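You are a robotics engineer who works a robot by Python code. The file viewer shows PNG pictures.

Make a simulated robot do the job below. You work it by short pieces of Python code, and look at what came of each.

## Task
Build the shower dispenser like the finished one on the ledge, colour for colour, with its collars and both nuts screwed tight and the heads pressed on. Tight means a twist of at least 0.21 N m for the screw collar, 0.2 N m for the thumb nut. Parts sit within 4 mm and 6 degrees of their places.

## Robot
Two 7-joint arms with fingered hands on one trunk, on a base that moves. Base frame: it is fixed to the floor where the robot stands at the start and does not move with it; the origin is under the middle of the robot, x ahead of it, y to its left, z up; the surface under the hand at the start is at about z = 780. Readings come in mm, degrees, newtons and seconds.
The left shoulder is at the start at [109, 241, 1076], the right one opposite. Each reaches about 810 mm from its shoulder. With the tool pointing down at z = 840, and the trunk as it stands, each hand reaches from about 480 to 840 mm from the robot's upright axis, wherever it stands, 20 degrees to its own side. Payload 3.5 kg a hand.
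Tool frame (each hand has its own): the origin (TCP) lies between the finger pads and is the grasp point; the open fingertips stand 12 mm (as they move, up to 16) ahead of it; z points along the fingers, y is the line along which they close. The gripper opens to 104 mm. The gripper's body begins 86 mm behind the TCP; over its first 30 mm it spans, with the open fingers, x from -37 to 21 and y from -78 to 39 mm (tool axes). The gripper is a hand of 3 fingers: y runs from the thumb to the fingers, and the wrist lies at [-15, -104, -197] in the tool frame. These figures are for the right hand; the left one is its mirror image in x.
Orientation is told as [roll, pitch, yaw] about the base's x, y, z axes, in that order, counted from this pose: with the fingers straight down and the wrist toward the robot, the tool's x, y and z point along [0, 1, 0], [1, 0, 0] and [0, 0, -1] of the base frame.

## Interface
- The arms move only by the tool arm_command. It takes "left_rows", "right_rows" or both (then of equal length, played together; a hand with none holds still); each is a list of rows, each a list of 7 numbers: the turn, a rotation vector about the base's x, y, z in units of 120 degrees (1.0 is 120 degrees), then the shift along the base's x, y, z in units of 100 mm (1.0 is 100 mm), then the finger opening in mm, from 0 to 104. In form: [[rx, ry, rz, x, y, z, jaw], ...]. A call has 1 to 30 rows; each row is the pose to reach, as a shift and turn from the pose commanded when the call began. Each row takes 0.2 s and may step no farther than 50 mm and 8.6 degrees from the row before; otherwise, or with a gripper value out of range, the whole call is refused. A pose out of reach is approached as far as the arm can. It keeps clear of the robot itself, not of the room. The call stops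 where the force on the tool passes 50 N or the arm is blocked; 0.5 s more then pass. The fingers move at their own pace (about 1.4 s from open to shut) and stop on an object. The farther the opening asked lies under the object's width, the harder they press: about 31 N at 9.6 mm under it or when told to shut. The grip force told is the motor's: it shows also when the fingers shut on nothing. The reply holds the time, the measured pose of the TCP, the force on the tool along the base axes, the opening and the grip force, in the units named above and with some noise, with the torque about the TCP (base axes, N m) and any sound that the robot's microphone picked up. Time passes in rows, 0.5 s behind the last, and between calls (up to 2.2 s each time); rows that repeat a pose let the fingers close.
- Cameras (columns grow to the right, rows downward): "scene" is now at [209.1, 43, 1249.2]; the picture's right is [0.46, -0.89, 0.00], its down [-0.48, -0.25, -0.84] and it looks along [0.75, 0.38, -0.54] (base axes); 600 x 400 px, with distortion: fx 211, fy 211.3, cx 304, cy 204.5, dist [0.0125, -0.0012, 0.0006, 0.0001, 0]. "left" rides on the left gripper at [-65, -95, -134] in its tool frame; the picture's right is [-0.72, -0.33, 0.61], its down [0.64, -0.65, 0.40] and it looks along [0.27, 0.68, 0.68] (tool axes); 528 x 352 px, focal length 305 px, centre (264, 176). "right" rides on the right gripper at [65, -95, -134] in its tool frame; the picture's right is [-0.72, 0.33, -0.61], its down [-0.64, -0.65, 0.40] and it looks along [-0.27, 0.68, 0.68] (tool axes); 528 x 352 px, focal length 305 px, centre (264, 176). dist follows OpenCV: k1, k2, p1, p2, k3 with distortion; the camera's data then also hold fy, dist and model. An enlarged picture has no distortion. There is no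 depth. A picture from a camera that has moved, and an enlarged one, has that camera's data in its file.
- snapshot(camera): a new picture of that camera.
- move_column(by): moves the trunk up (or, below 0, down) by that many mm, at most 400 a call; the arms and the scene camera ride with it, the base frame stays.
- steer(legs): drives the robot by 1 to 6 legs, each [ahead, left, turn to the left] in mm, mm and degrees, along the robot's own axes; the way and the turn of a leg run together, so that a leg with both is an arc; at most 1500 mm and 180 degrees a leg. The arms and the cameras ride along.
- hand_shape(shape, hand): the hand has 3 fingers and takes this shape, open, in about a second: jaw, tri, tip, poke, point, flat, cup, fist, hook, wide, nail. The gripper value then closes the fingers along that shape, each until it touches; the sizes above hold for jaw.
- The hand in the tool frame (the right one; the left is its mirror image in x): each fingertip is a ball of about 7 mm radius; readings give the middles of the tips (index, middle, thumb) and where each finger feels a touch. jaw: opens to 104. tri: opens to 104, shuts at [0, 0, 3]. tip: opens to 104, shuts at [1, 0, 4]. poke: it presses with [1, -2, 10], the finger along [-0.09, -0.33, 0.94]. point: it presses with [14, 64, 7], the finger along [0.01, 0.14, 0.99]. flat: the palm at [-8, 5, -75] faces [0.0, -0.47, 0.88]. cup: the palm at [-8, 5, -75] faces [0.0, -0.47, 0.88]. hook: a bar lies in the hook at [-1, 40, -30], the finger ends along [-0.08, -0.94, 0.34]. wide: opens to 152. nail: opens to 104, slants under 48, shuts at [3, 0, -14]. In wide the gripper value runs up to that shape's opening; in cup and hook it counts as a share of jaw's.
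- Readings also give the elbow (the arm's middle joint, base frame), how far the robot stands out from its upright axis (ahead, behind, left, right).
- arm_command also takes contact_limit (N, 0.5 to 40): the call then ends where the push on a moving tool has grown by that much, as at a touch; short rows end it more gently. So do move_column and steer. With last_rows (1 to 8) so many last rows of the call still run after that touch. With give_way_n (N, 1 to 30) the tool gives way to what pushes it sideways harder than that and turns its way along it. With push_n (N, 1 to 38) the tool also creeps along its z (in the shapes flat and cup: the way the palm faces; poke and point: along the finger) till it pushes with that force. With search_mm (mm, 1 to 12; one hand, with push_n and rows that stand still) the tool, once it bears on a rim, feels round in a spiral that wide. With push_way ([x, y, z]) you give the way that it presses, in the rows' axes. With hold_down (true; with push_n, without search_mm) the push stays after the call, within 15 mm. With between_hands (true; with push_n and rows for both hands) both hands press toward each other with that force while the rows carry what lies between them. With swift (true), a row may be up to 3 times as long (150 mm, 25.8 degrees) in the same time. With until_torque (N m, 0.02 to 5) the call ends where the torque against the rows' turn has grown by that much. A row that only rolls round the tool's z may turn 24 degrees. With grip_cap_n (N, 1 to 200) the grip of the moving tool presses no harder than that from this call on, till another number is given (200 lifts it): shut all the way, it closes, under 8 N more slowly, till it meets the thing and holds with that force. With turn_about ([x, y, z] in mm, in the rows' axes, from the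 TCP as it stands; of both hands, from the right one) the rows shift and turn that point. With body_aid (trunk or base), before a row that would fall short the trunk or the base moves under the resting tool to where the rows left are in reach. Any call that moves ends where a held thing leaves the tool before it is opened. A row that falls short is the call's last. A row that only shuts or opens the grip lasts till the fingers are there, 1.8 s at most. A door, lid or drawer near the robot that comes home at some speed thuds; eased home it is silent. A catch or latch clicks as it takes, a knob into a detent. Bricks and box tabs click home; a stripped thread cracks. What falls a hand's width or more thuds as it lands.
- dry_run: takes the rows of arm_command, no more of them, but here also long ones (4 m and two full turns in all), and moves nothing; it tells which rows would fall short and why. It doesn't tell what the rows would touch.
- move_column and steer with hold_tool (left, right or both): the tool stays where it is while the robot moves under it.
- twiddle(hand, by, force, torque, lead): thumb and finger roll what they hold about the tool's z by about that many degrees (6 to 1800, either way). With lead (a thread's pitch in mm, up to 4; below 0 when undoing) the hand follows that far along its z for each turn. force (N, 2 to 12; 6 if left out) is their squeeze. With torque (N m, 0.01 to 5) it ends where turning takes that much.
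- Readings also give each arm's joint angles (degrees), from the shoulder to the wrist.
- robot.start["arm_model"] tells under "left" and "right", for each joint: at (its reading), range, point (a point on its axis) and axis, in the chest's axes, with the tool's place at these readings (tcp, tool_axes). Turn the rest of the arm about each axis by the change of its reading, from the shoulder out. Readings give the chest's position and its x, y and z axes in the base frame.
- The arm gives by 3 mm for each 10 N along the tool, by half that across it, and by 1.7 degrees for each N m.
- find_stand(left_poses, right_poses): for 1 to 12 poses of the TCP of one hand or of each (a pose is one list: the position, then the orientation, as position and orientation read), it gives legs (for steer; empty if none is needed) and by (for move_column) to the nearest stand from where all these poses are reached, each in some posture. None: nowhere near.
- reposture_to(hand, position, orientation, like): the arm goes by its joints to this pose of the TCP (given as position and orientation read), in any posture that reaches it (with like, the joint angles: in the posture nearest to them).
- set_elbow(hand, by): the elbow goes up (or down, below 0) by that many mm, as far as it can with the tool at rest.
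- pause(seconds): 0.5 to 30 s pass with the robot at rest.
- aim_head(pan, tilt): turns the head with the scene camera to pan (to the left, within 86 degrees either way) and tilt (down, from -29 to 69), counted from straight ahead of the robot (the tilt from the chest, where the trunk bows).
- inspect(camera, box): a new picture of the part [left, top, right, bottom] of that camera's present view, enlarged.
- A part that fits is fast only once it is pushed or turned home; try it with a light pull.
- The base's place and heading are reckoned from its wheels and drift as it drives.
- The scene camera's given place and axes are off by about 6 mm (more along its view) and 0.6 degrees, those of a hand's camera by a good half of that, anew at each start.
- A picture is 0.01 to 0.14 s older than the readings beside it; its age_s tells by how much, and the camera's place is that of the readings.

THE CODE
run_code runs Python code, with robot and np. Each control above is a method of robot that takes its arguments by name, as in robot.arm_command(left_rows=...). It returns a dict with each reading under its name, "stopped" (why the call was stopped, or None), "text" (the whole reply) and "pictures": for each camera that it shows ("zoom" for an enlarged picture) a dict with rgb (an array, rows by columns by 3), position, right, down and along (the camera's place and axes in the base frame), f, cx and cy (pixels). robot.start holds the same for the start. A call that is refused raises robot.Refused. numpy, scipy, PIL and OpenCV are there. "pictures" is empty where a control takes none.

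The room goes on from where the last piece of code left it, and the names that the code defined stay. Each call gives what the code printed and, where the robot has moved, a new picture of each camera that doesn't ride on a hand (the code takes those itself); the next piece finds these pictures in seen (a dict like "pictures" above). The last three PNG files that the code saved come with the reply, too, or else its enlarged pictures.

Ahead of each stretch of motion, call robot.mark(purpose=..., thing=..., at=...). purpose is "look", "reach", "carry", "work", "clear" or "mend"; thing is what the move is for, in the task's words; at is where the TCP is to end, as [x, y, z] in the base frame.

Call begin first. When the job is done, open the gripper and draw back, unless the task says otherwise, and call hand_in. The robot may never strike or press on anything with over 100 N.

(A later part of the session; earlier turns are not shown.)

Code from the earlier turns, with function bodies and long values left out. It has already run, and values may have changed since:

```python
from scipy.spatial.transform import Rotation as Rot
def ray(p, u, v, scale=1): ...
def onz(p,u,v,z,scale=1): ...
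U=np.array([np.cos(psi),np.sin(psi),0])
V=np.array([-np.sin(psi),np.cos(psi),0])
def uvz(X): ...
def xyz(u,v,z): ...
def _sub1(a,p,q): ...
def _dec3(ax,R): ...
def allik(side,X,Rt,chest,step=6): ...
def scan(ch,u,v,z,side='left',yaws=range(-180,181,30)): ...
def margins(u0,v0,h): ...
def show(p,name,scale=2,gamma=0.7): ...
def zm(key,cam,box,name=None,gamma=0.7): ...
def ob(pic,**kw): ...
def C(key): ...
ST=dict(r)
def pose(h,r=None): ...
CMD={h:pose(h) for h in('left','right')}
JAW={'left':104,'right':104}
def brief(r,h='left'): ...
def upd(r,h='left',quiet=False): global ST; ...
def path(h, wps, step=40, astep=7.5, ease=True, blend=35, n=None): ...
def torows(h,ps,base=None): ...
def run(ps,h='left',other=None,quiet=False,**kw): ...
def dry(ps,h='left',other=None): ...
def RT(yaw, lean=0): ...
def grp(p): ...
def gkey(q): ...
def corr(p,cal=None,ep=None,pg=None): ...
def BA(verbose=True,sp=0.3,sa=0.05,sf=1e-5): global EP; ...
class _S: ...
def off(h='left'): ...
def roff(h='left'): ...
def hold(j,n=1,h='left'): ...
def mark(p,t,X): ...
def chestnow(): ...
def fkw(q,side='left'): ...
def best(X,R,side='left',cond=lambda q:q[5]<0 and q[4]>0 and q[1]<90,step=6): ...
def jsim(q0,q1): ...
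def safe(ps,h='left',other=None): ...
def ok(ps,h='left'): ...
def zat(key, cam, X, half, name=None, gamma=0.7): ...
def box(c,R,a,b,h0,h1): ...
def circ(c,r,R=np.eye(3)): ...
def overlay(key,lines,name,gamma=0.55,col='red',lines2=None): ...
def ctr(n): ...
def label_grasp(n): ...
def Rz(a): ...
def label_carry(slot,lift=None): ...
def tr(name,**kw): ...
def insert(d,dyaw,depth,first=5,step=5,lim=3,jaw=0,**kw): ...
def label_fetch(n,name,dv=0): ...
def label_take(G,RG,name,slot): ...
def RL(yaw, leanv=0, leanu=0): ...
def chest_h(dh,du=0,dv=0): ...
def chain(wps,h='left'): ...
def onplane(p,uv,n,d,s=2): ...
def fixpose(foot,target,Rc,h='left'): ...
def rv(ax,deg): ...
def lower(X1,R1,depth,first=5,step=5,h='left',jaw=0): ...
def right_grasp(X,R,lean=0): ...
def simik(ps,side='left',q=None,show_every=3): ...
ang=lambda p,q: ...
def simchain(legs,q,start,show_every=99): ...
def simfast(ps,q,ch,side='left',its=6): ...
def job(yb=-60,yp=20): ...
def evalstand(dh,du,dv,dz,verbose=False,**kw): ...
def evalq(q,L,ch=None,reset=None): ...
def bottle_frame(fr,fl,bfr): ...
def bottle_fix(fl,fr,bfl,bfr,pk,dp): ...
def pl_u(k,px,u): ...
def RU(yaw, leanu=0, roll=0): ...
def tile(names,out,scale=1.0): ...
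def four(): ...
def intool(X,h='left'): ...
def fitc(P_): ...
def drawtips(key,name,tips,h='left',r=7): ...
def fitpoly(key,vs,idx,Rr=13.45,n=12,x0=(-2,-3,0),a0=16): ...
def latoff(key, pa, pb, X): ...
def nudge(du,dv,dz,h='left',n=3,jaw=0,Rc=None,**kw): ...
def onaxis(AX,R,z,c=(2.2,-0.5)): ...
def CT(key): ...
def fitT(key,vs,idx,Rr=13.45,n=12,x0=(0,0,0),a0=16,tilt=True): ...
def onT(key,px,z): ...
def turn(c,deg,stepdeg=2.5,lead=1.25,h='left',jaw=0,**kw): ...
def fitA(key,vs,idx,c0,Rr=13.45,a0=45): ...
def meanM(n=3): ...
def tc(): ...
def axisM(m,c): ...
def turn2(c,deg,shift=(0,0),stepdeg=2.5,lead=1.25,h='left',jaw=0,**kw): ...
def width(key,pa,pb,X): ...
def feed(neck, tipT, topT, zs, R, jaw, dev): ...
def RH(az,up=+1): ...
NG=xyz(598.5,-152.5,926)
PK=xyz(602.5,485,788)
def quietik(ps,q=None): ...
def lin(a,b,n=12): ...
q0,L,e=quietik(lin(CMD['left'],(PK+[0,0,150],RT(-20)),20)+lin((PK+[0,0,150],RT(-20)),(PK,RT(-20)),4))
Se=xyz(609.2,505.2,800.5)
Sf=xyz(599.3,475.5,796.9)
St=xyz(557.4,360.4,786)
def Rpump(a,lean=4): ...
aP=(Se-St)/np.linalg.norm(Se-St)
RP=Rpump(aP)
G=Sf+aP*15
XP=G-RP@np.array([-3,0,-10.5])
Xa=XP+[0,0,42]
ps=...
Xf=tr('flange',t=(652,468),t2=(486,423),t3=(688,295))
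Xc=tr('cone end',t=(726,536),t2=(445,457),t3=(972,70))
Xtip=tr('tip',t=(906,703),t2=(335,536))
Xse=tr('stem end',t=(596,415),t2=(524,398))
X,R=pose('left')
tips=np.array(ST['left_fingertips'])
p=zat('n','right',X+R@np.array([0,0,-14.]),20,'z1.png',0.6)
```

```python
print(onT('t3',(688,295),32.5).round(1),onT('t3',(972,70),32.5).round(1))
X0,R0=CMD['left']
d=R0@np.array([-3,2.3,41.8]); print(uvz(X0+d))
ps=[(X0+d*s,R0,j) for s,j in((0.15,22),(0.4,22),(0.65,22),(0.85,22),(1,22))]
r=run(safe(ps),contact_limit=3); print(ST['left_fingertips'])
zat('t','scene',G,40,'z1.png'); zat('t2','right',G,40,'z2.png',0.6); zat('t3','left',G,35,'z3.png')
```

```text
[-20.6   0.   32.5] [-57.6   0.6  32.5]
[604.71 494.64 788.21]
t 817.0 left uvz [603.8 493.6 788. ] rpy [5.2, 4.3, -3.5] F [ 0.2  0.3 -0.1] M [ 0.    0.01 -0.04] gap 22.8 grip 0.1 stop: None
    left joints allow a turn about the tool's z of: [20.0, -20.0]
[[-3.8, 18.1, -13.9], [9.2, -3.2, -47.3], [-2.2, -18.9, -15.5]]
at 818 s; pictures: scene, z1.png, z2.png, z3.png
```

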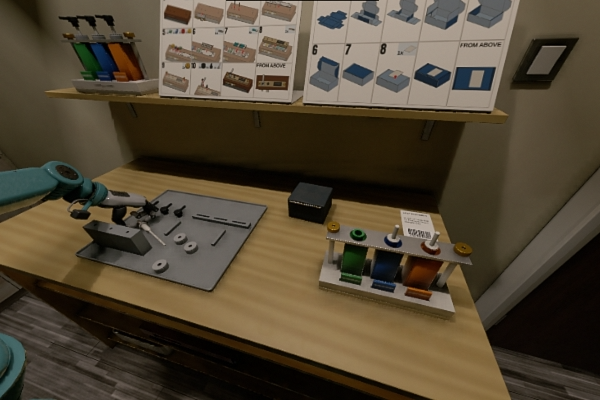

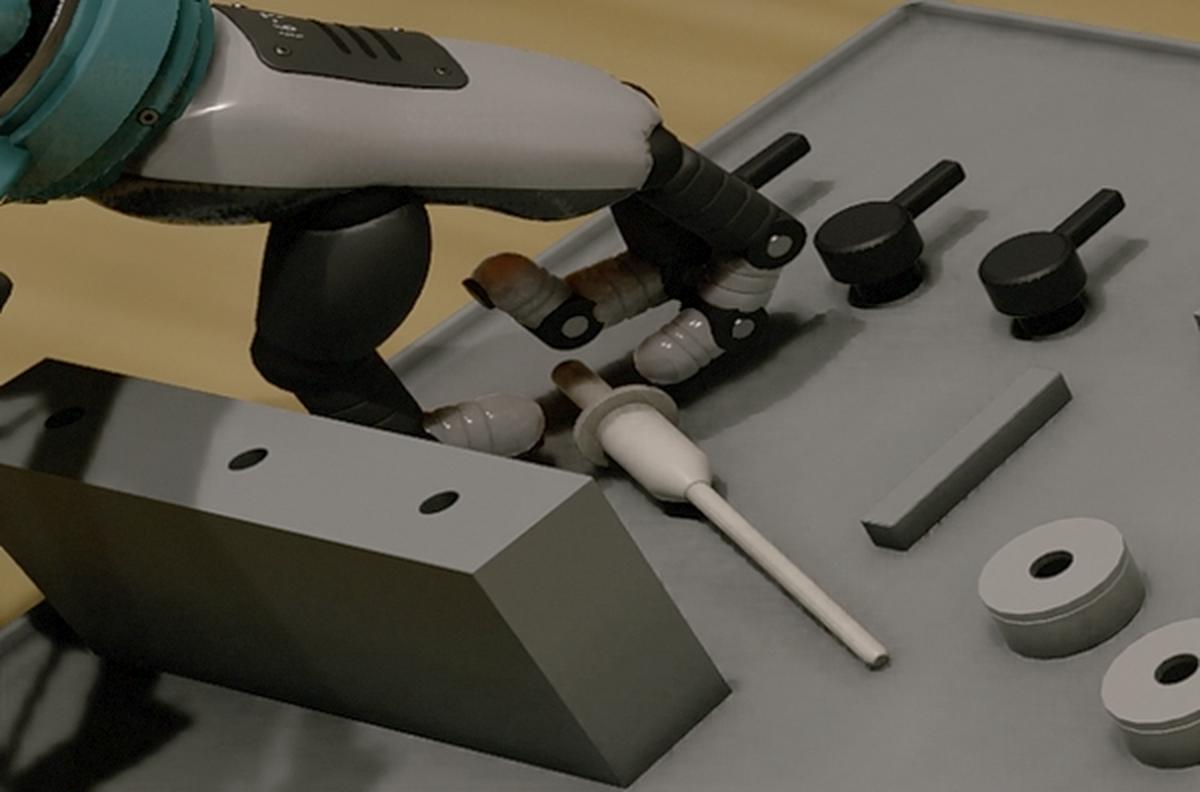

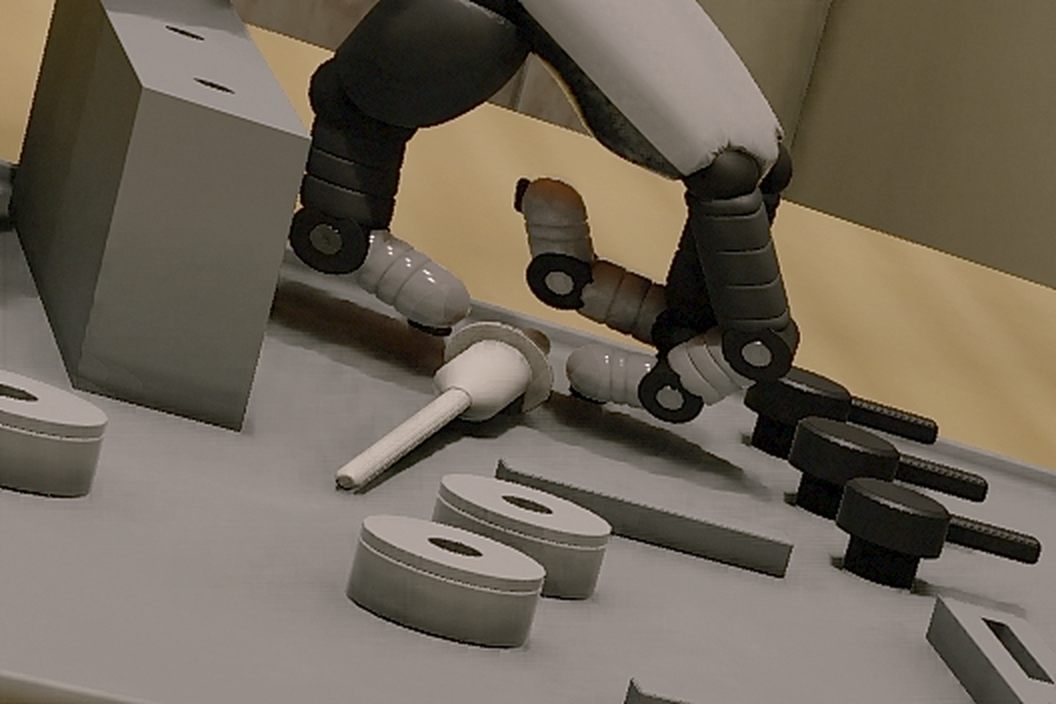

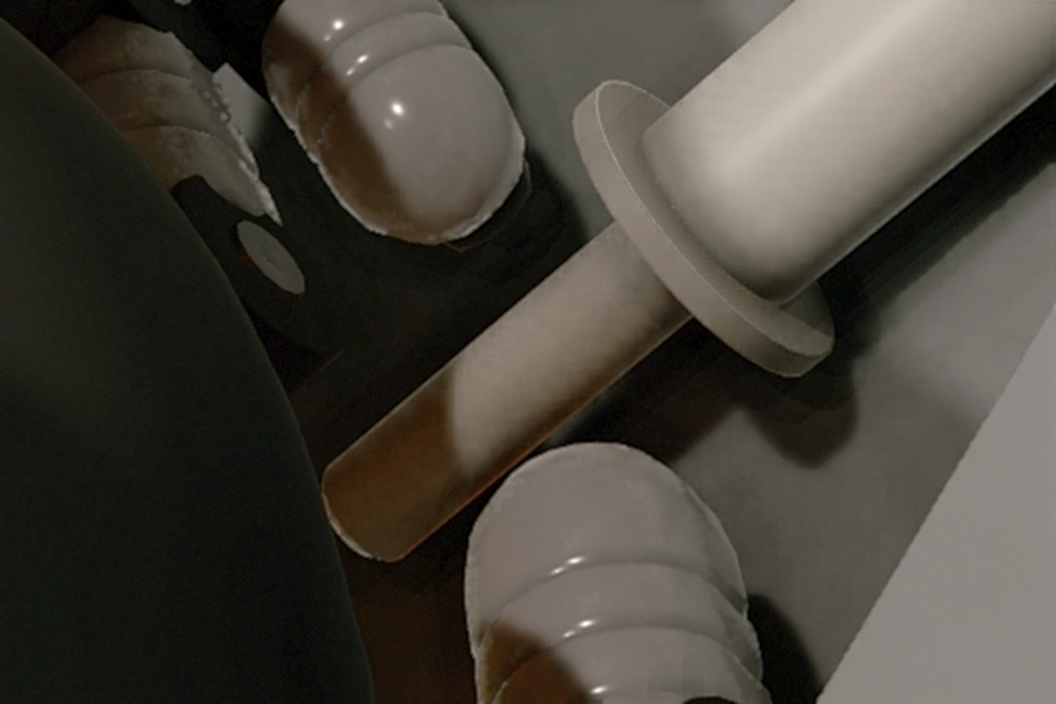

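```python
print(onT('t3',(358,512),-10.2).round(1),onT('t3',(702,228),-10.2).round(1))
r=run(hold(17,2)+hold(13,2)+hold(9.5,2)+hold(6,2)+hold(2.5,2)+hold(0,2),grip_cap_n=5); print(ST['left_fingertips'])
zat('t','scene',G,40,'z1.png'); zat('t2','right',G,40,'z2.png',0.6); zat('t3','left',G,35,'z3.png')
```

```text
[ 13.4  -3.1 -10.2] [-17.7  -3.  -10.2]
t 824.0 left uvz [604.2 493.5 788.5] rpy [5.2, 4.1, -3.6] F [ 0.4 -0.6  0.6] M [-0.   -0.01  0.02] gap 3.5 grip 5.3 stop: None
    left_mean force: [-0.09, 0.22, -0.05]
    left_touch: [[-0.6, 2.6, -8.0], -, [0.9, -5.2, -7.4]]
    right_mean force: [0.08, 0.17, 0.13]
    left joints allow a turn about the tool's z of: [20.0, -20.0]
[[-4.0, 7.9, -14.7], [9.1, -3.1, -55.9], [-3.7, -10.8, -15.0]]
at 826 s; pictures: scene, z1.png, z2.png, z3.png
```

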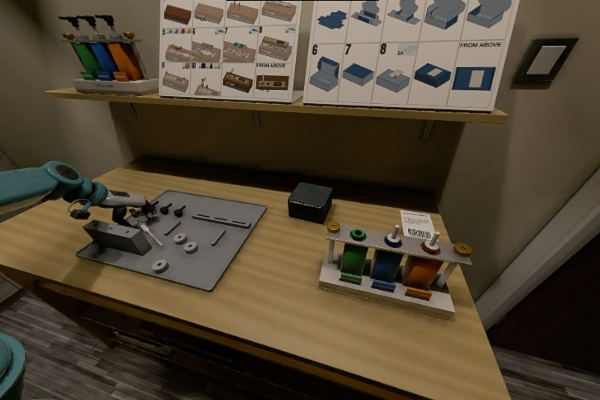

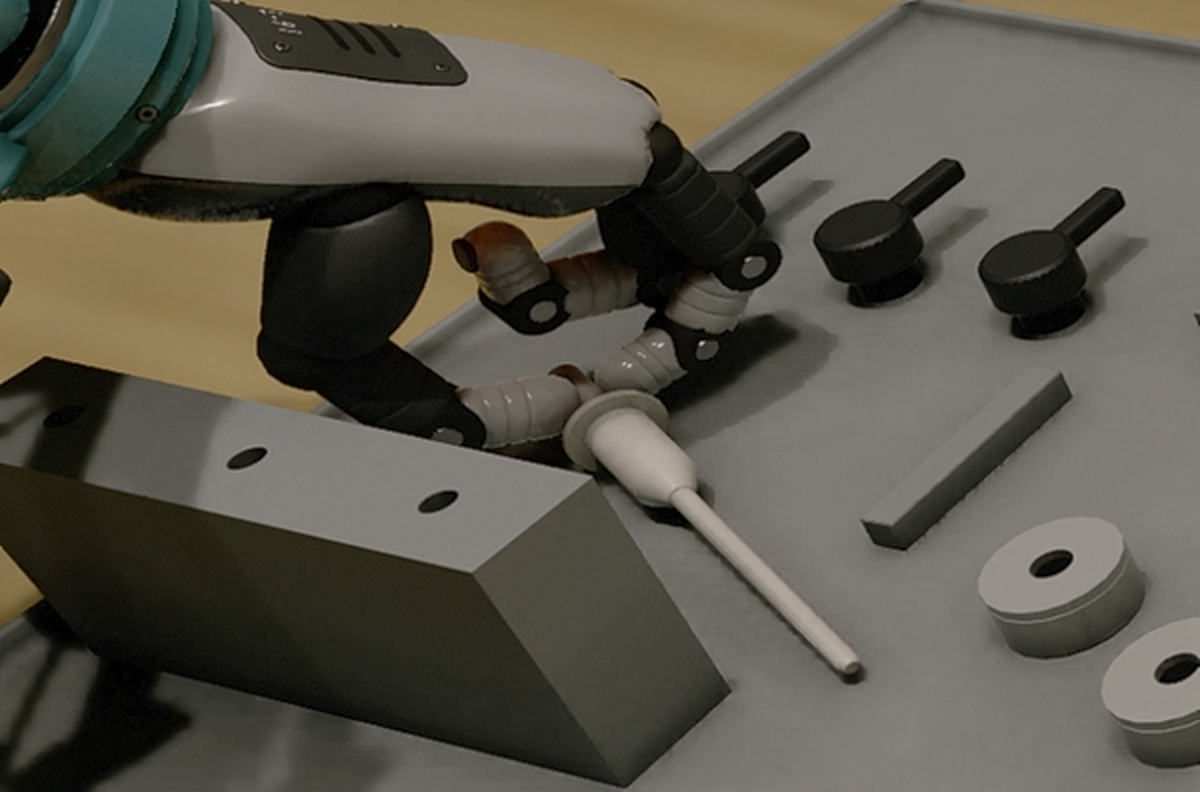

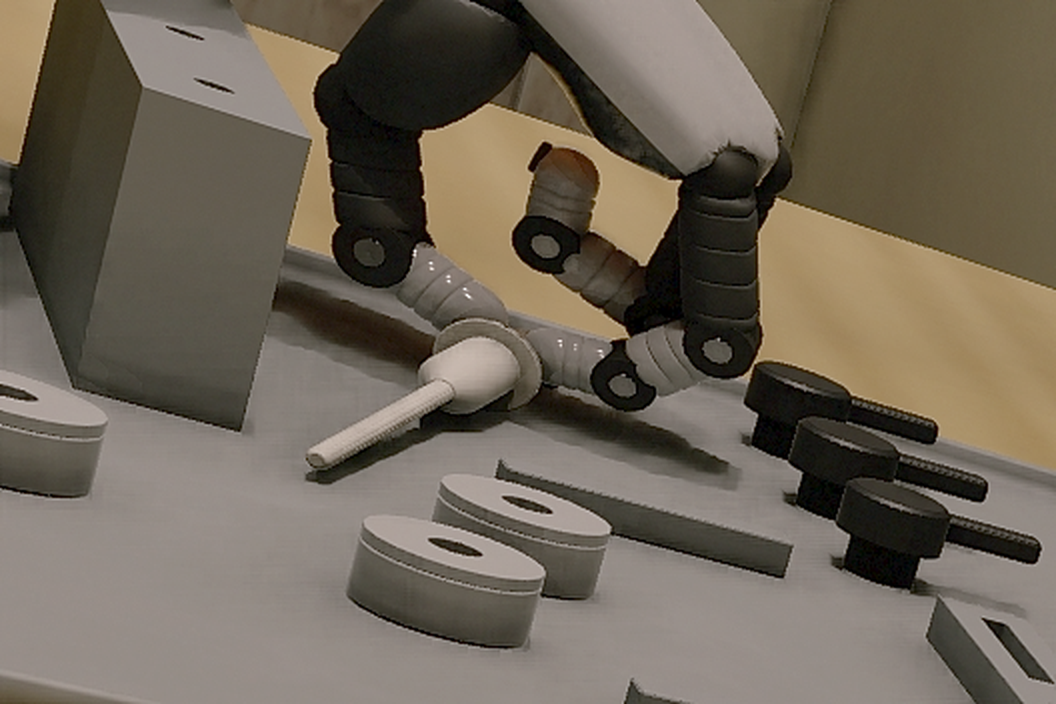

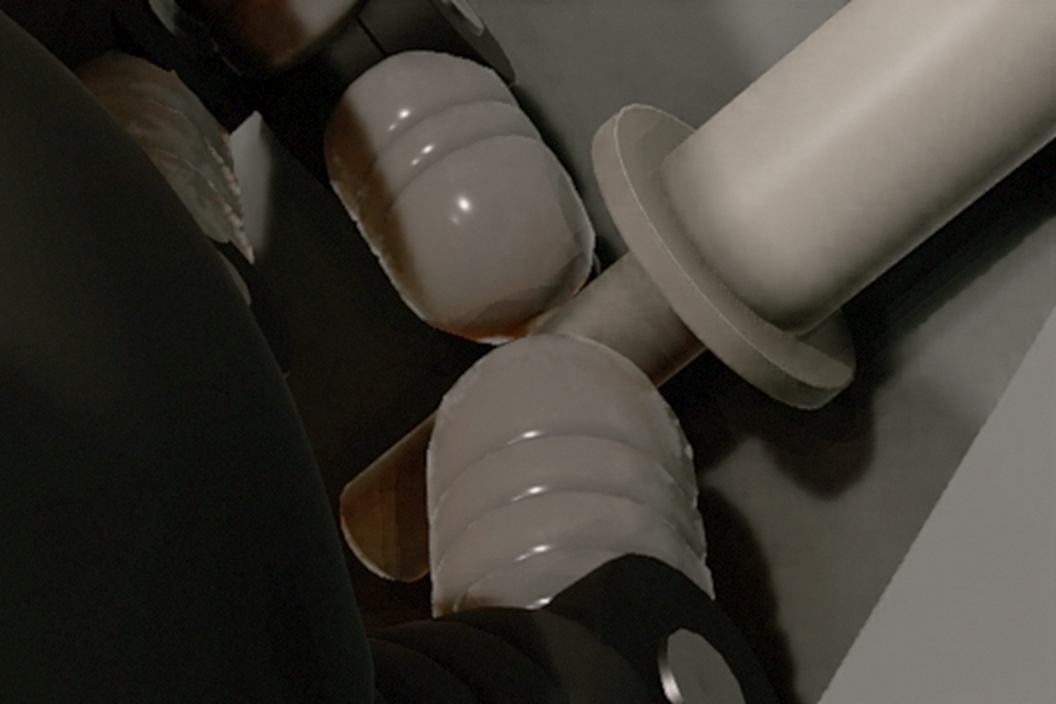

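```python
X0,R0=CMD['left']
mark('carry','pump',NG+[0,0,25])
r=run(safe([(X0+[0,0,dz],R0,0) for dz in (3,9,17,25,33,40)])); print(ST['left_fingertips'])
zat('t','scene',G+[0,0,30]-aP*40,75,'z1.png'); zat('t2','right',G+[0,0,30],40,'z2.png',0.6); zm('t3','left',[200,0,528,260],'z3.png')
```

```text
t 827.3 left uvz [602.9 493.7 827.5] rpy [5.1, 4.2, -3.5] F [ 0.3 -0.2 -0.9] M [ 0.02 -0.02  0.  ] gap 3.3 grip 4.8 stop: None
    left_touch: [[0.1, 3.0, -8.0], -, [0.7, -4.7, -7.5]]
    left joints allow a turn about the tool's z of: [20.0, -30.0]
[[-4.0, 7.9, -14.7], [9.1, -3.1, -55.9], [-2.2, -9.0, -14.8]]
at 829 s; pictures: scene, z1.png, z2.png, z3.png
```

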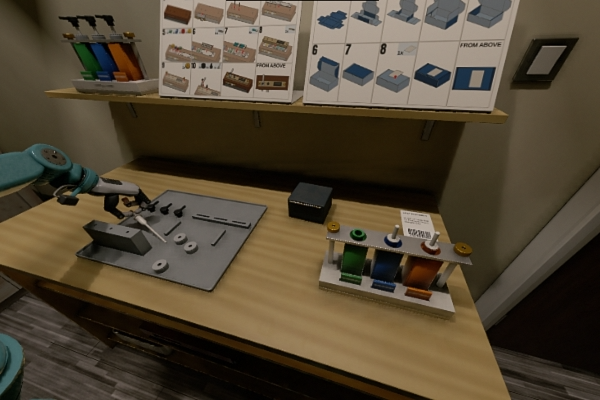

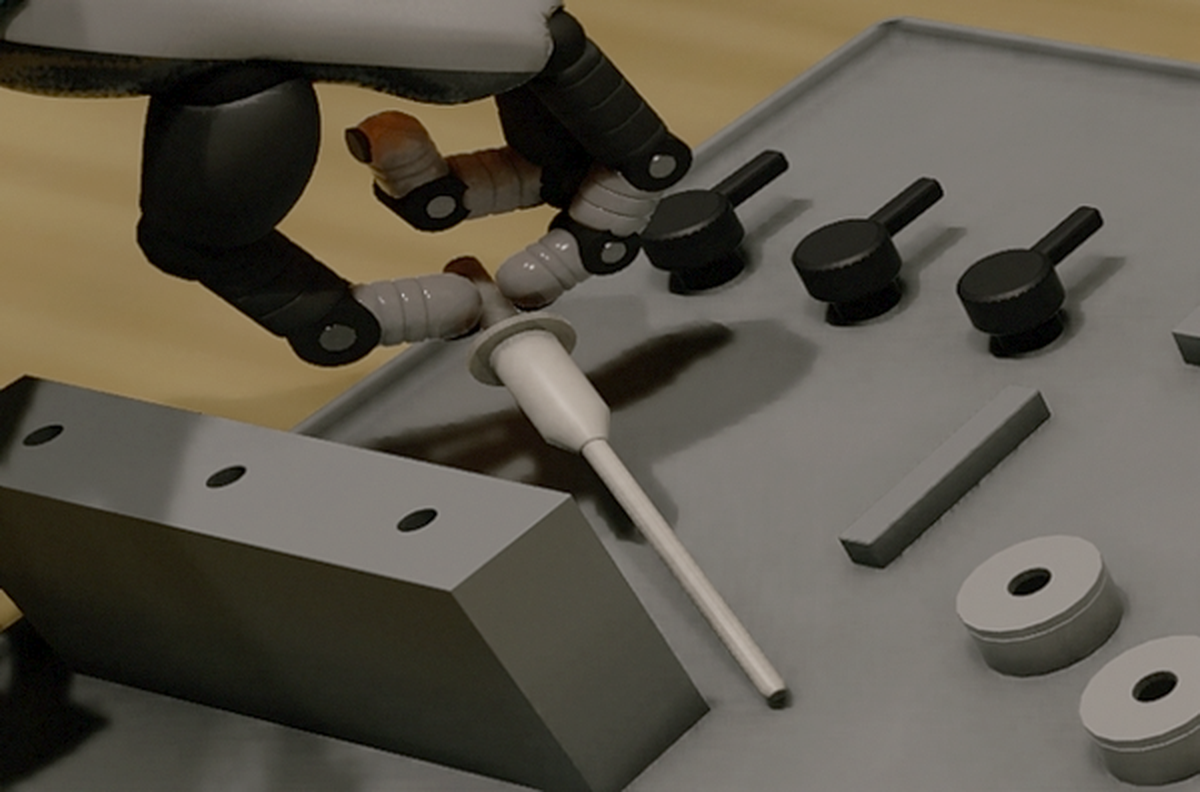

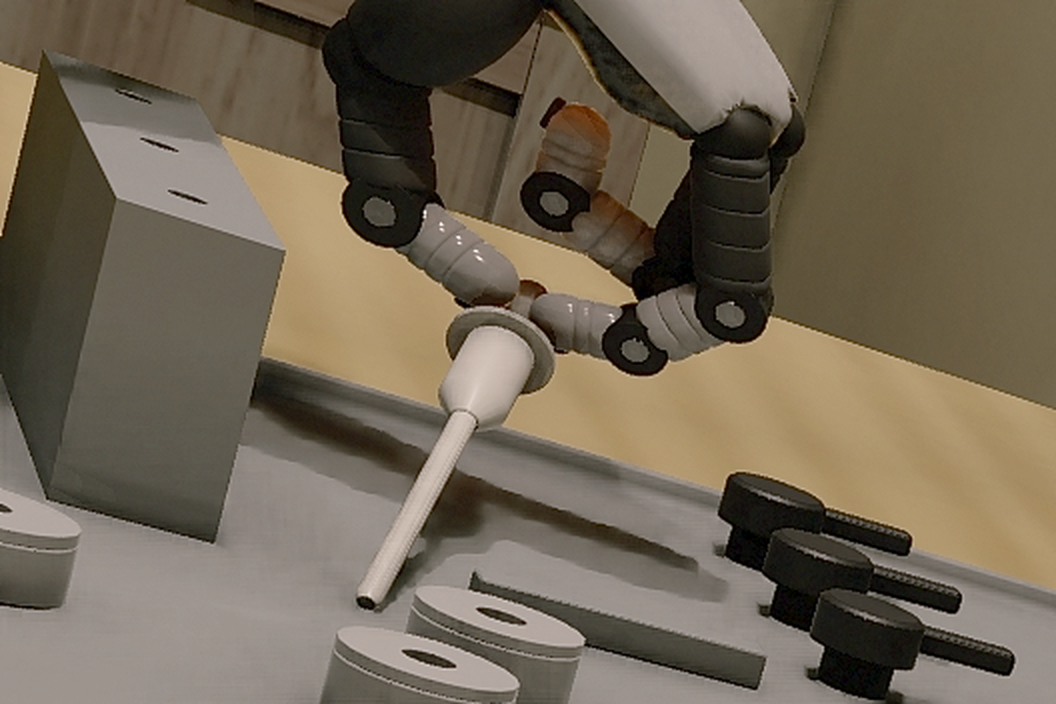

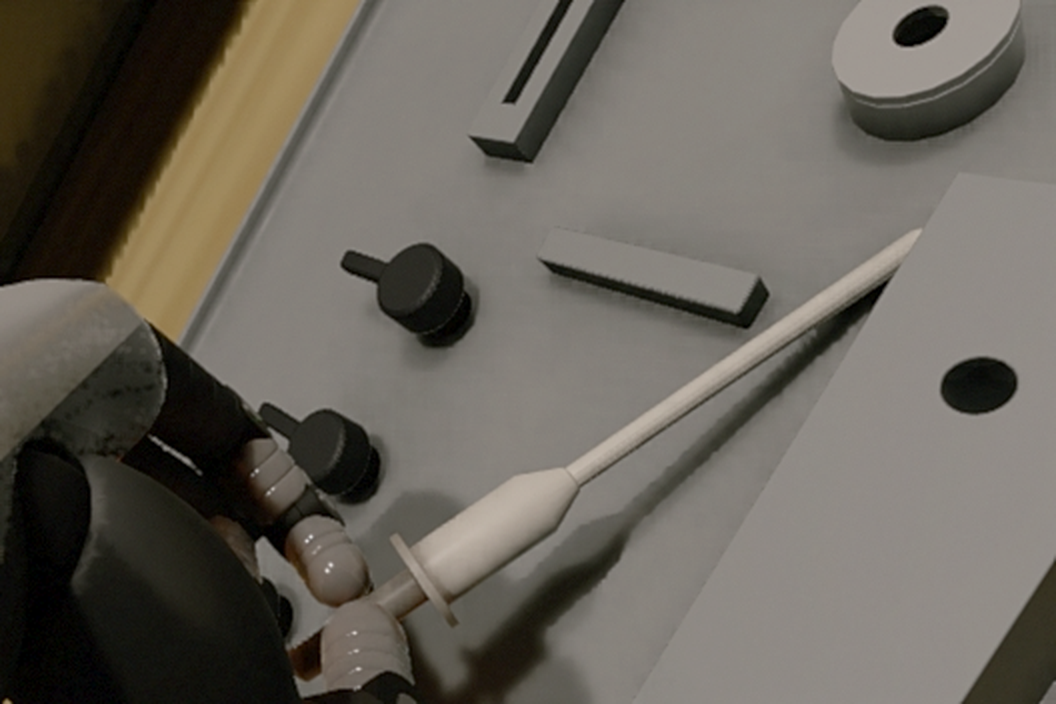

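```python
Xtip=tr('tip',t=(779,696),t2=(368,598)); Xc=tr('cone end',t=(594,447),t2=(461,418),t3=(573,476))
X,R=pose('left'); pin=np.array([0.3,-1.2,-7.7]); W=X+R@pin; Lp=np.linalg.norm(W-Xtip); dd=uvz(W-Xtip); print(Lp,np.degrees(np.arcsin(dd[2]/Lp)),np.degrees(np.arctan2(dd[1],dd[0])), (R.T@(Xtip-X)).round(1))
def RHp(az,p):
    d=np.cos(np.radians(az))*U+np.sin(np.radians(az))*V; zz=np.array([0,0,1.]); c,s=np.cos(np.radians(p)),np.sin(np.radians(p))
    x=c*d+s*zz; z=s*d-c*zz; return np.c_[x,np.cross(z,x),z]
def upright(e,az,p,lift=0,tip=None):
    tip=Xtip if tip is None else tip
    d=np.cos(np.radians(az))*U+np.sin(np.radians(az))*V; R_=RHp(az,p)
    W_=tip+Lp*(np.cos(np.radians(e))*d+np.array([0,0,np.sin(np.radians(e))]))+[0,0,lift]
    return (W_-R_@pin,R_,0)
wps=[upright(33,66,16),upright(45,58,27),upright(57,47,38),upright(69,33,49),upright(80,18,59,4),upright(88,5,66,25)]
ps=path('left',wps,step=30,astep=7,blend=10); print(len(ps)); q1=simik(ps,show_every=2); safe(ps)
RG=RHp(-25,66)
def above(h,R_=None): 
    R_=RG if R_ is None else R_
    return NG+[0,0,h+Lp]-R_@pin
a=(ps[-1][0],ps[-1][1]); m=(xyz(590,100,1090),RHp(-18,66)); b=(above(22),RG); c=(above(-108),RG)
simik(lin(a,m,8)+lin(m,b,6)+lin(b,c,4),q=q1,show_every=2); chain([(p[0],p[1]) for p in ps[::3]]+[a,m,b,c])
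```

```text
tip [561.57 387.73 776.98] [7.7, 7.7]
cone end [585.46 445.21 817.76] [4.6, 1.8, 3.8]
127.48058704989661 27.20841619638608 69.0104230628487 [-117.8    0.7   40.3]
16
0 [ 73. 100. -76.  61. 128. -50. -59.] elbow [ 278.  375. 1089.] wrist [ 513.  515. 1033.] err 0
2 [ 74. 106. -79.  75. 126. -37. -63.] elbow [ 246.  378. 1106.] wrist [ 494.  487. 1034.] err 0
4 [ 73. 111. -79.  87. 120. -29. -65.] elbow [ 223.  377. 1120.] wrist [ 481.  455. 1043.] err 0
6 [ 78. 115. -82.  95. 119. -24. -75.] elbow [ 201.  377. 1121.] wrist [ 463.  434. 1042.] err 0
8 [ 91. 119. -91. 100. 124. -24. -94.] elbow [ 173.  377. 1099.] wrist [ 441.  428. 1035.] err 0
10 [ 107.  123.  -99.  102.  130.  -30. -115.] elbow [ 148.  373. 1062.] wrist [ 419.  433. 1026.] err 0
12 [ 119.  127. -104.  100.  136.  -42. -133.] elbow [ 134.  366. 1025.] wrist [ 401.  449. 1017.] err 0
14 [ 125.  128. -104.   95.  140.  -55. -144.] elbow [ 135.  362. 1007.] wrist [ 392.  472. 1020.] err 0
15 [ 126.  128. -104.   94.  141.  -57. -146.] elbow [ 136.  362. 1005.] wrist [ 391.  476. 1020.] err 0
0 [ 124.  128. -100.  101.  140.  -55. -142.] elbow [ 133.  363. 1012.] wrist [ 397.  450. 1041.] err 0
2 [ 121.  126.  -94.  112.  139.  -52. -132.] elbow [ 139.  368. 1027.] wrist [ 412.  395. 1082.] err 0
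4 [ 118.  121.  -86.  120.  138.  -49. -122.] elbow [ 163.  375. 1044.] wrist [ 429.  339. 1123.] err 0
6 [ 115.  112.  -78.  125.  134.  -47. -109.] elbow [ 206.  381. 1061.] wrist [ 447.  282. 1164.] err 0
8 [112. 101. -72. 130. 125. -42. -94.] elbow [ 262.  378. 1076.] wrist [ 462.  213. 1181.] err 0
10 [110.  87. -71. 134. 103. -36. -70.] elbow [ 334.  358. 1084.] wrist [ 474.  133. 1175.] err 0
12 [110.  70. -73. 133.  80. -37. -48.] elbow [ 411.  311. 1091.] wrist [ 485.   52. 1169.] err 0
14 [105.  62. -76. 132.  64. -36. -38.] elbow [ 442.  282. 1078.] wrist [ 491.   12. 1134.] err 0
16 [ 94.  63. -78. 134.  48. -31. -33.] elbow [ 438.  286. 1046.] wrist [ 491.   12. 1069.] err 0
17 [ 88.  63. -79. 133.  40. -29. -31.] elbow [ 435.  286. 1028.] wrist [ 491.   12. 1036.] err 0
every row is in reach
at 831 s; pictures: scene
```

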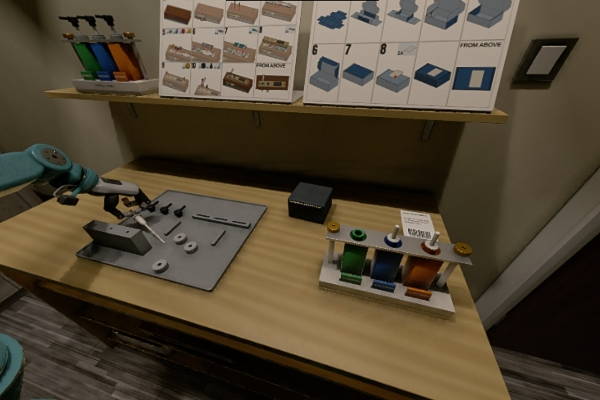

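```python
zat('t','scene',G+[0,0,30]-aP*40,75,'z1.png'); zat('t2','right',G+[0,0,30],40,'z2.png',0.6); zat('t3','left',W,30,'z3.png')
upd(robot.pause(seconds=0.5))
```

```text
t 835.6 left uvz [603.  493.8 827.3] rpy [5.1, 4.1, -3.4] F [ 0.4 -0.1 -0.7] M [-0.01 -0.03 -0.03] gap 3.2 grip 4.6 stop: None
    left_mean force: [-0.16, -0.17, 0.31]
    left_touch: [[0.1, 2.5, -8.3], -, [1.0, -5.4, -8.9]]
    right_mean force: [0.15, -0.06, -0.57]
at 836 s; pictures: scene, z1.png, z2.png, z3.png
```

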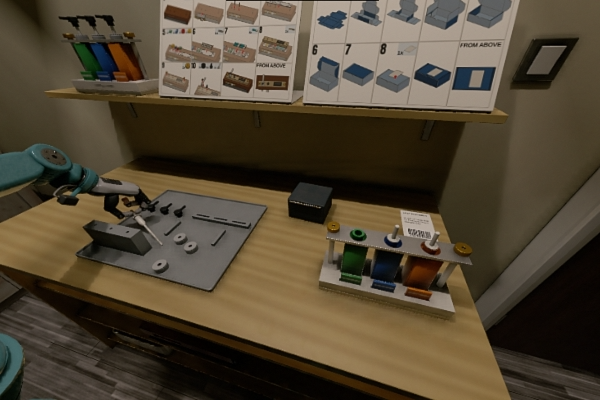

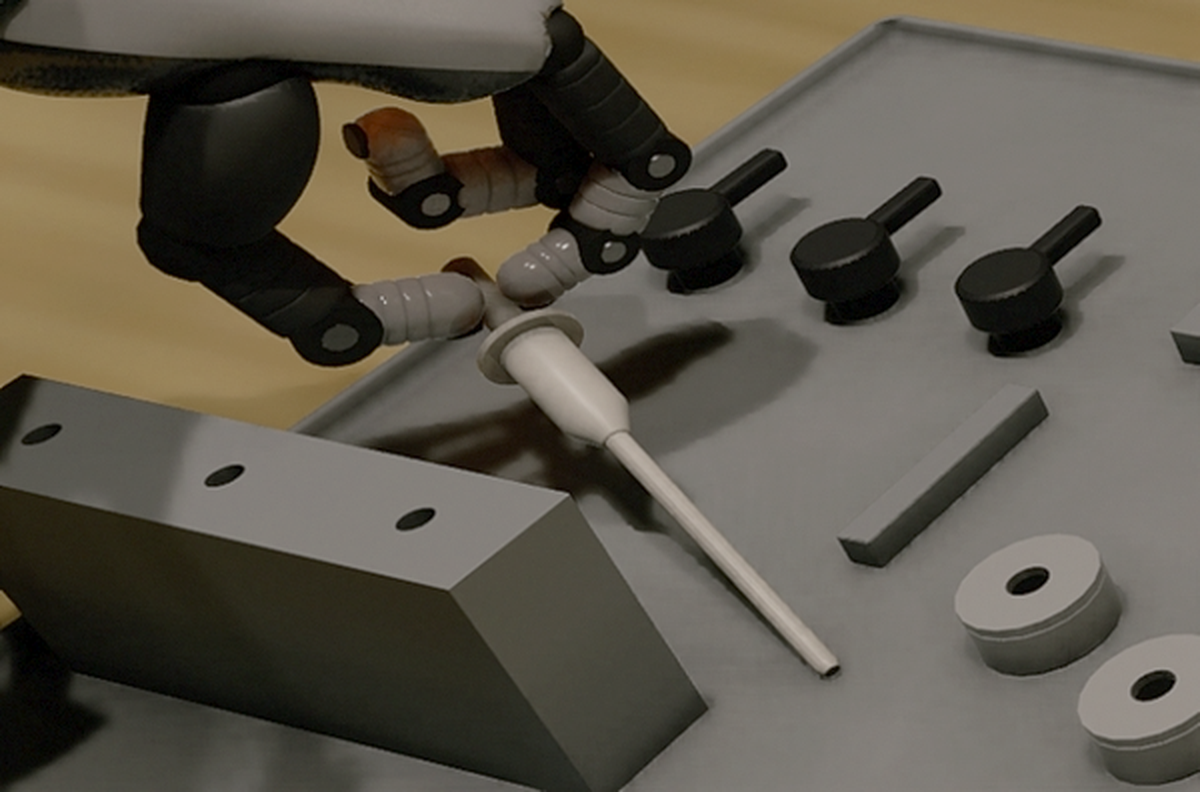

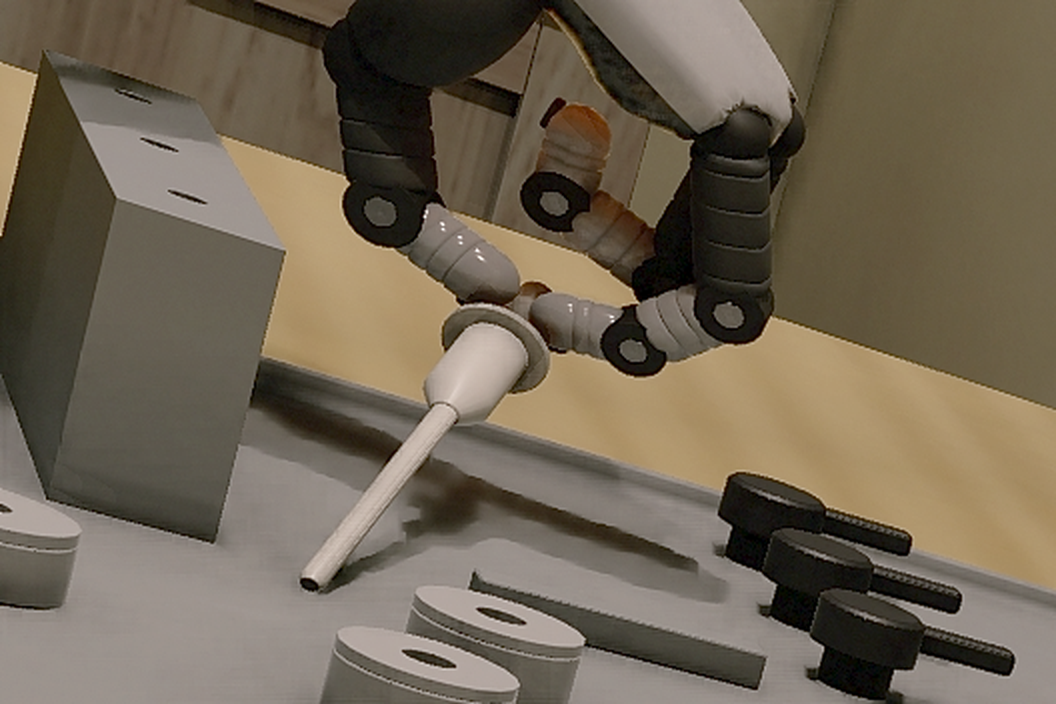

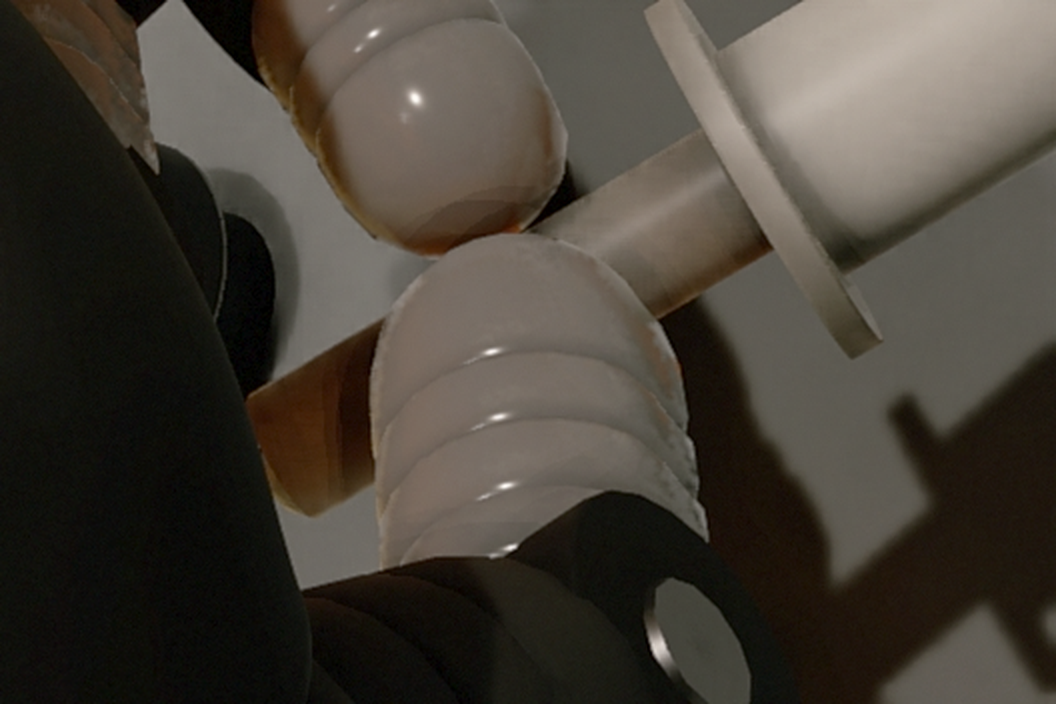

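```python
a1=onz(C('t'),828,668,787.5,2); a2=onz(C('t2'),311,580,787.5,2); print(uvz(a1),uvz(a2))
X,R=pose('left'); W=X+R@pin
Lp=141.; dh=uvz(W-a1)[:2]; azn=69.
Xtip=W-np.sqrt(Lp**2-(W[2]-787.5)**2)*(np.cos(np.radians(azn))*U+np.sin(np.radians(azn))*V); Xtip[2]=787.5; print(uvz(Xtip),np.linalg.norm(W-a1))
wps=[upright(31,67,19),upright(44,59,32),upright(57,48,45),upright(69,34,57),upright(80,19,67,3),upright(88,5,73,18)]
ps=path('left',wps,step=26,astep=6.5,blend=10); print(len(ps)); q1=simik(ps,show_every=6)
r=run(safe(ps)); print(ST['left_fingertips'])
X,R=pose('left')
zat('t','scene',X-[0,0,60],110,'z1.png'); zat('t2','right',X-[0,0,60],110,'z2.png',0.6); zm('t3','left',None,'z3.png')
```

```text
[556.31 366.98 787.5 ] [553.7  364.78 787.5 ]
[554.72 369.73 787.5 ] 142.9048487291599
18
0 [ 73. 100. -76.  62. 127. -50. -58.] elbow [ 276.  375. 1090.] wrist [ 513.  514. 1035.] err 0
6 [ 69. 118. -76. 100. 106. -18. -56.] elbow [ 200.  372. 1144.] wrist [ 460.  419. 1053.] err 0
12 [ 115.  129. -102.  110.  121.  -27. -114.] elbow [ 121.  363. 1035.] wrist [ 397.  409. 1026.] err 0
17 [ 135.  134. -104.  101.  136.  -57. -146.] elbow [122. 347. 969.] wrist [ 374.  458. 1016.] err 0
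t 841.7 left uvz [567.4 369.9 944.1] rpy [73.0, 0.4, -69.0] F [ 0.1 -0.3  0.5] M [-0.01  0.    0.  ] gap 2.6 grip 4.8 stop: None
    left_touch: [[0.6, 2.3, -7.8], -, [0.4, -5.9, -6.8]]
    left joints allow a turn about the tool's z of: [260.0, -50.0]
[[-3.7, 6.3, -14.7], [9.7, -3.0, -56.9], [-2.6, -10.5, -14.7]]
at 843 s; pictures: scene, z1.png, z2.png, z3.png
```

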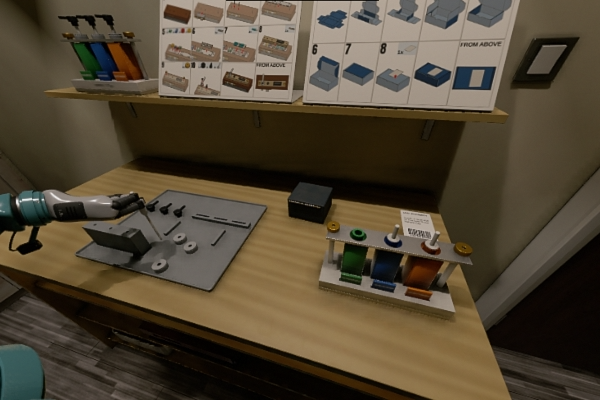

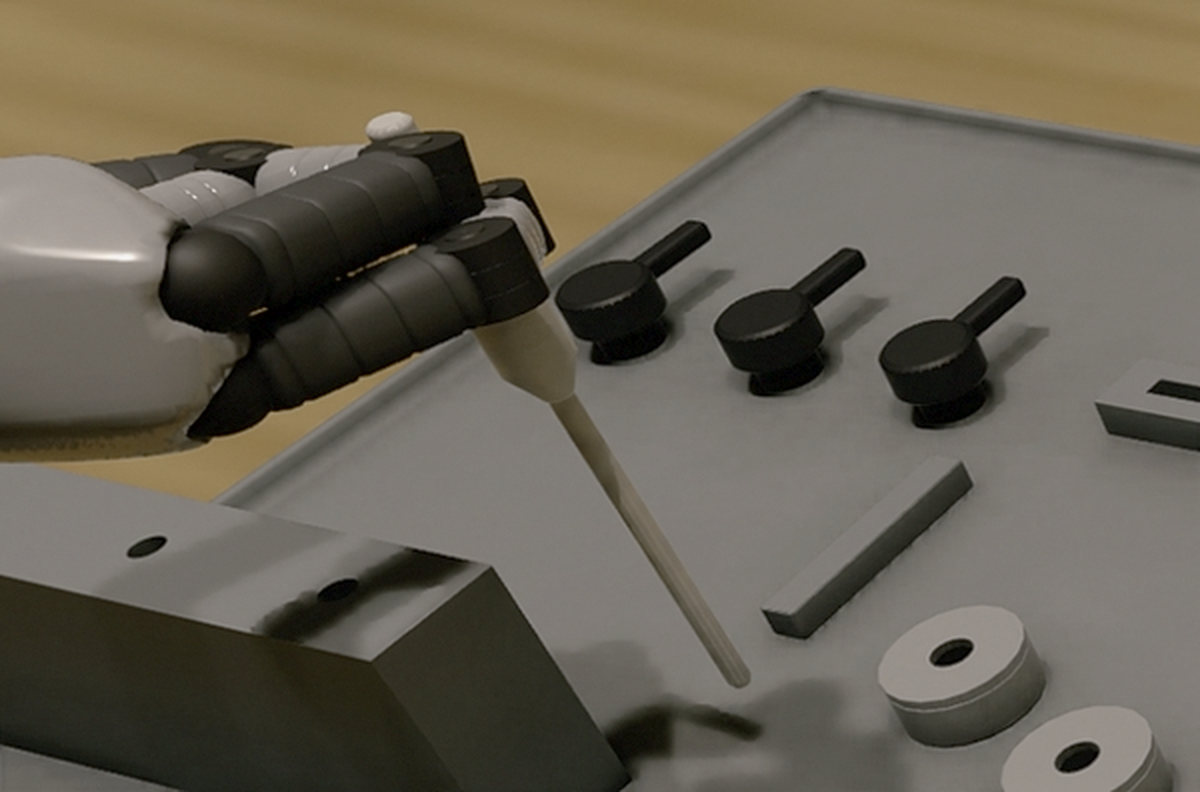

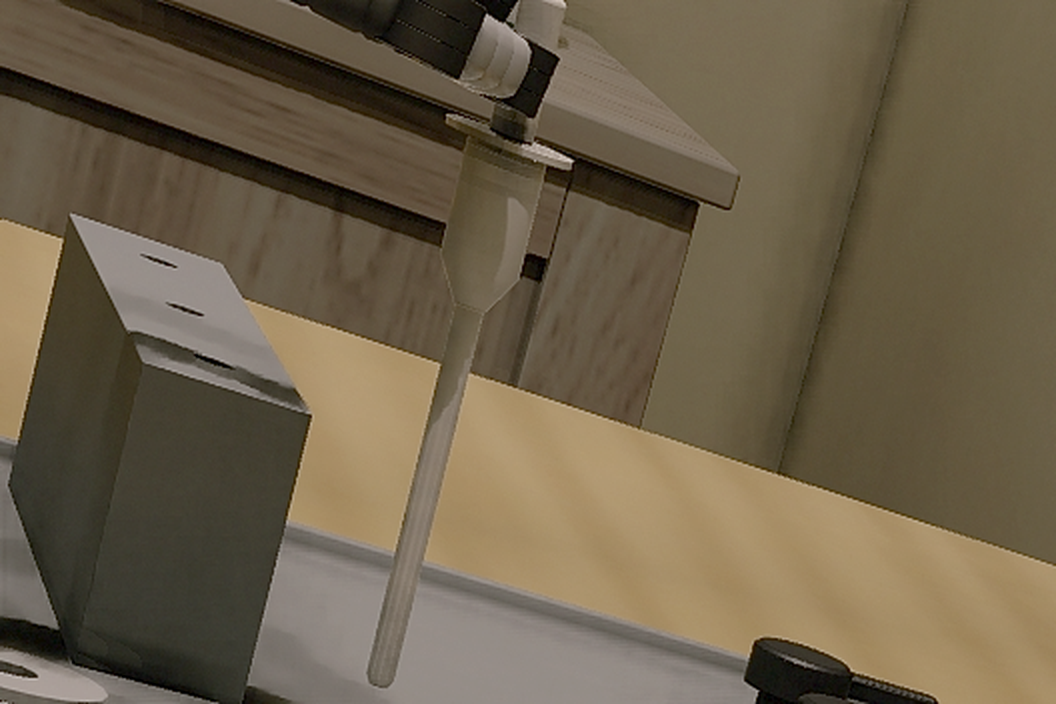

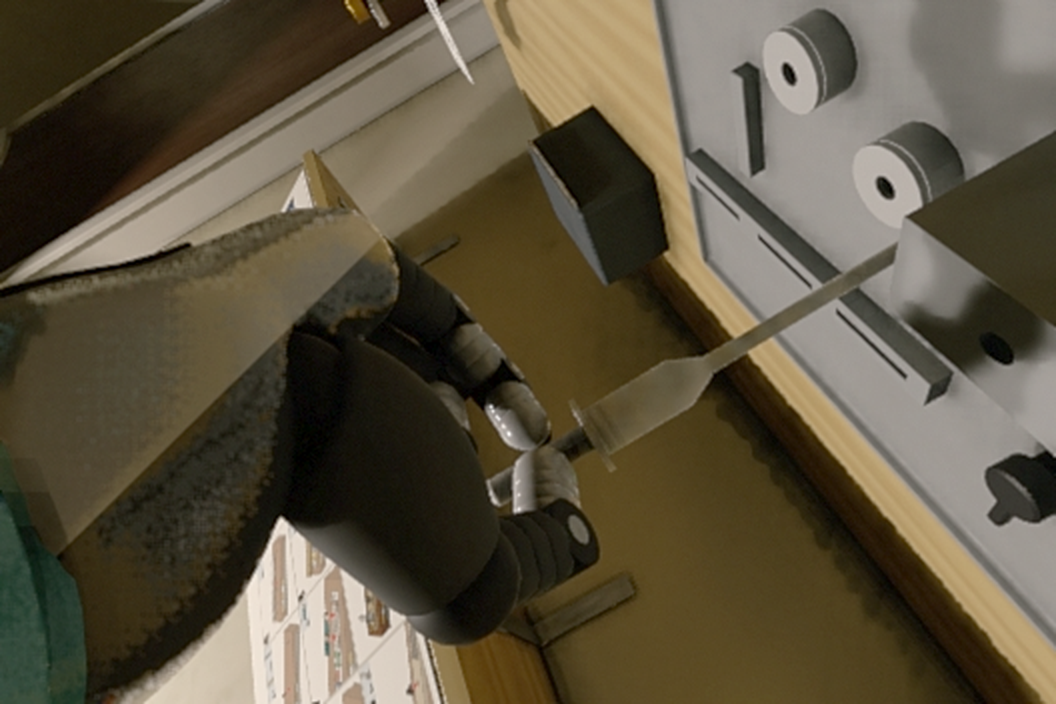

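```python
RG=RHp(-24,73); Lp=142
Xe=above(13,RG)
ps=path('left',[(xyz(575,300,1030),RHp(-2,73),0),(xyz(598,60,1105),RHp(-17,73),0),(Xe+[0,0,18],RG,0),(Xe,RG,0)],step=27,astep=6,blend=40)
print(len(ps),uvz(Xe)); print([uvz(p[0]).round() for p in ps[-8:]])
r=run(safe(ps)); print(ST['left_fingertips'])
P=NG+[0,0,10]
zat('t','scene',P,45,'z1.png'); zat('t2','right',P,45,'z2.png'); zat('t3','left',P,45,'z3.png')
```

```text
24 [ 604.66 -156.56 1078.46]
[array([ 600.,  -10., 1102.]), array([ 601.,  -37., 1101.]), array([ 602.,  -63., 1100.]), array([ 603.,  -90., 1099.]), array([ 603., -117., 1098.]), array([ 604., -143., 1094.]), array([ 605., -157., 1086.]), array([ 605., -157., 1078.])]
t 850.3 left uvz [ 603.8 -158.5 1077.1] rpy [72.8, 0.3, -97.6] F [-0.2  0.7  0.1] M [ 0.01 -0.    0.01] gap 2.6 grip 5.0 stop: None
    left_touch: [[-0.3, 2.8, -8.1], -, [0.7, -6.0, -7.3]]
    left joints allow a turn about the tool's z of: [240.0, -70.0]
[[-4.1, 8.0, -13.8], [9.7, -3.0, -56.9], [-4.1, -9.7, -15.1]]
at 852 s; pictures: scene, z1.png, z2.png, z3.png
```

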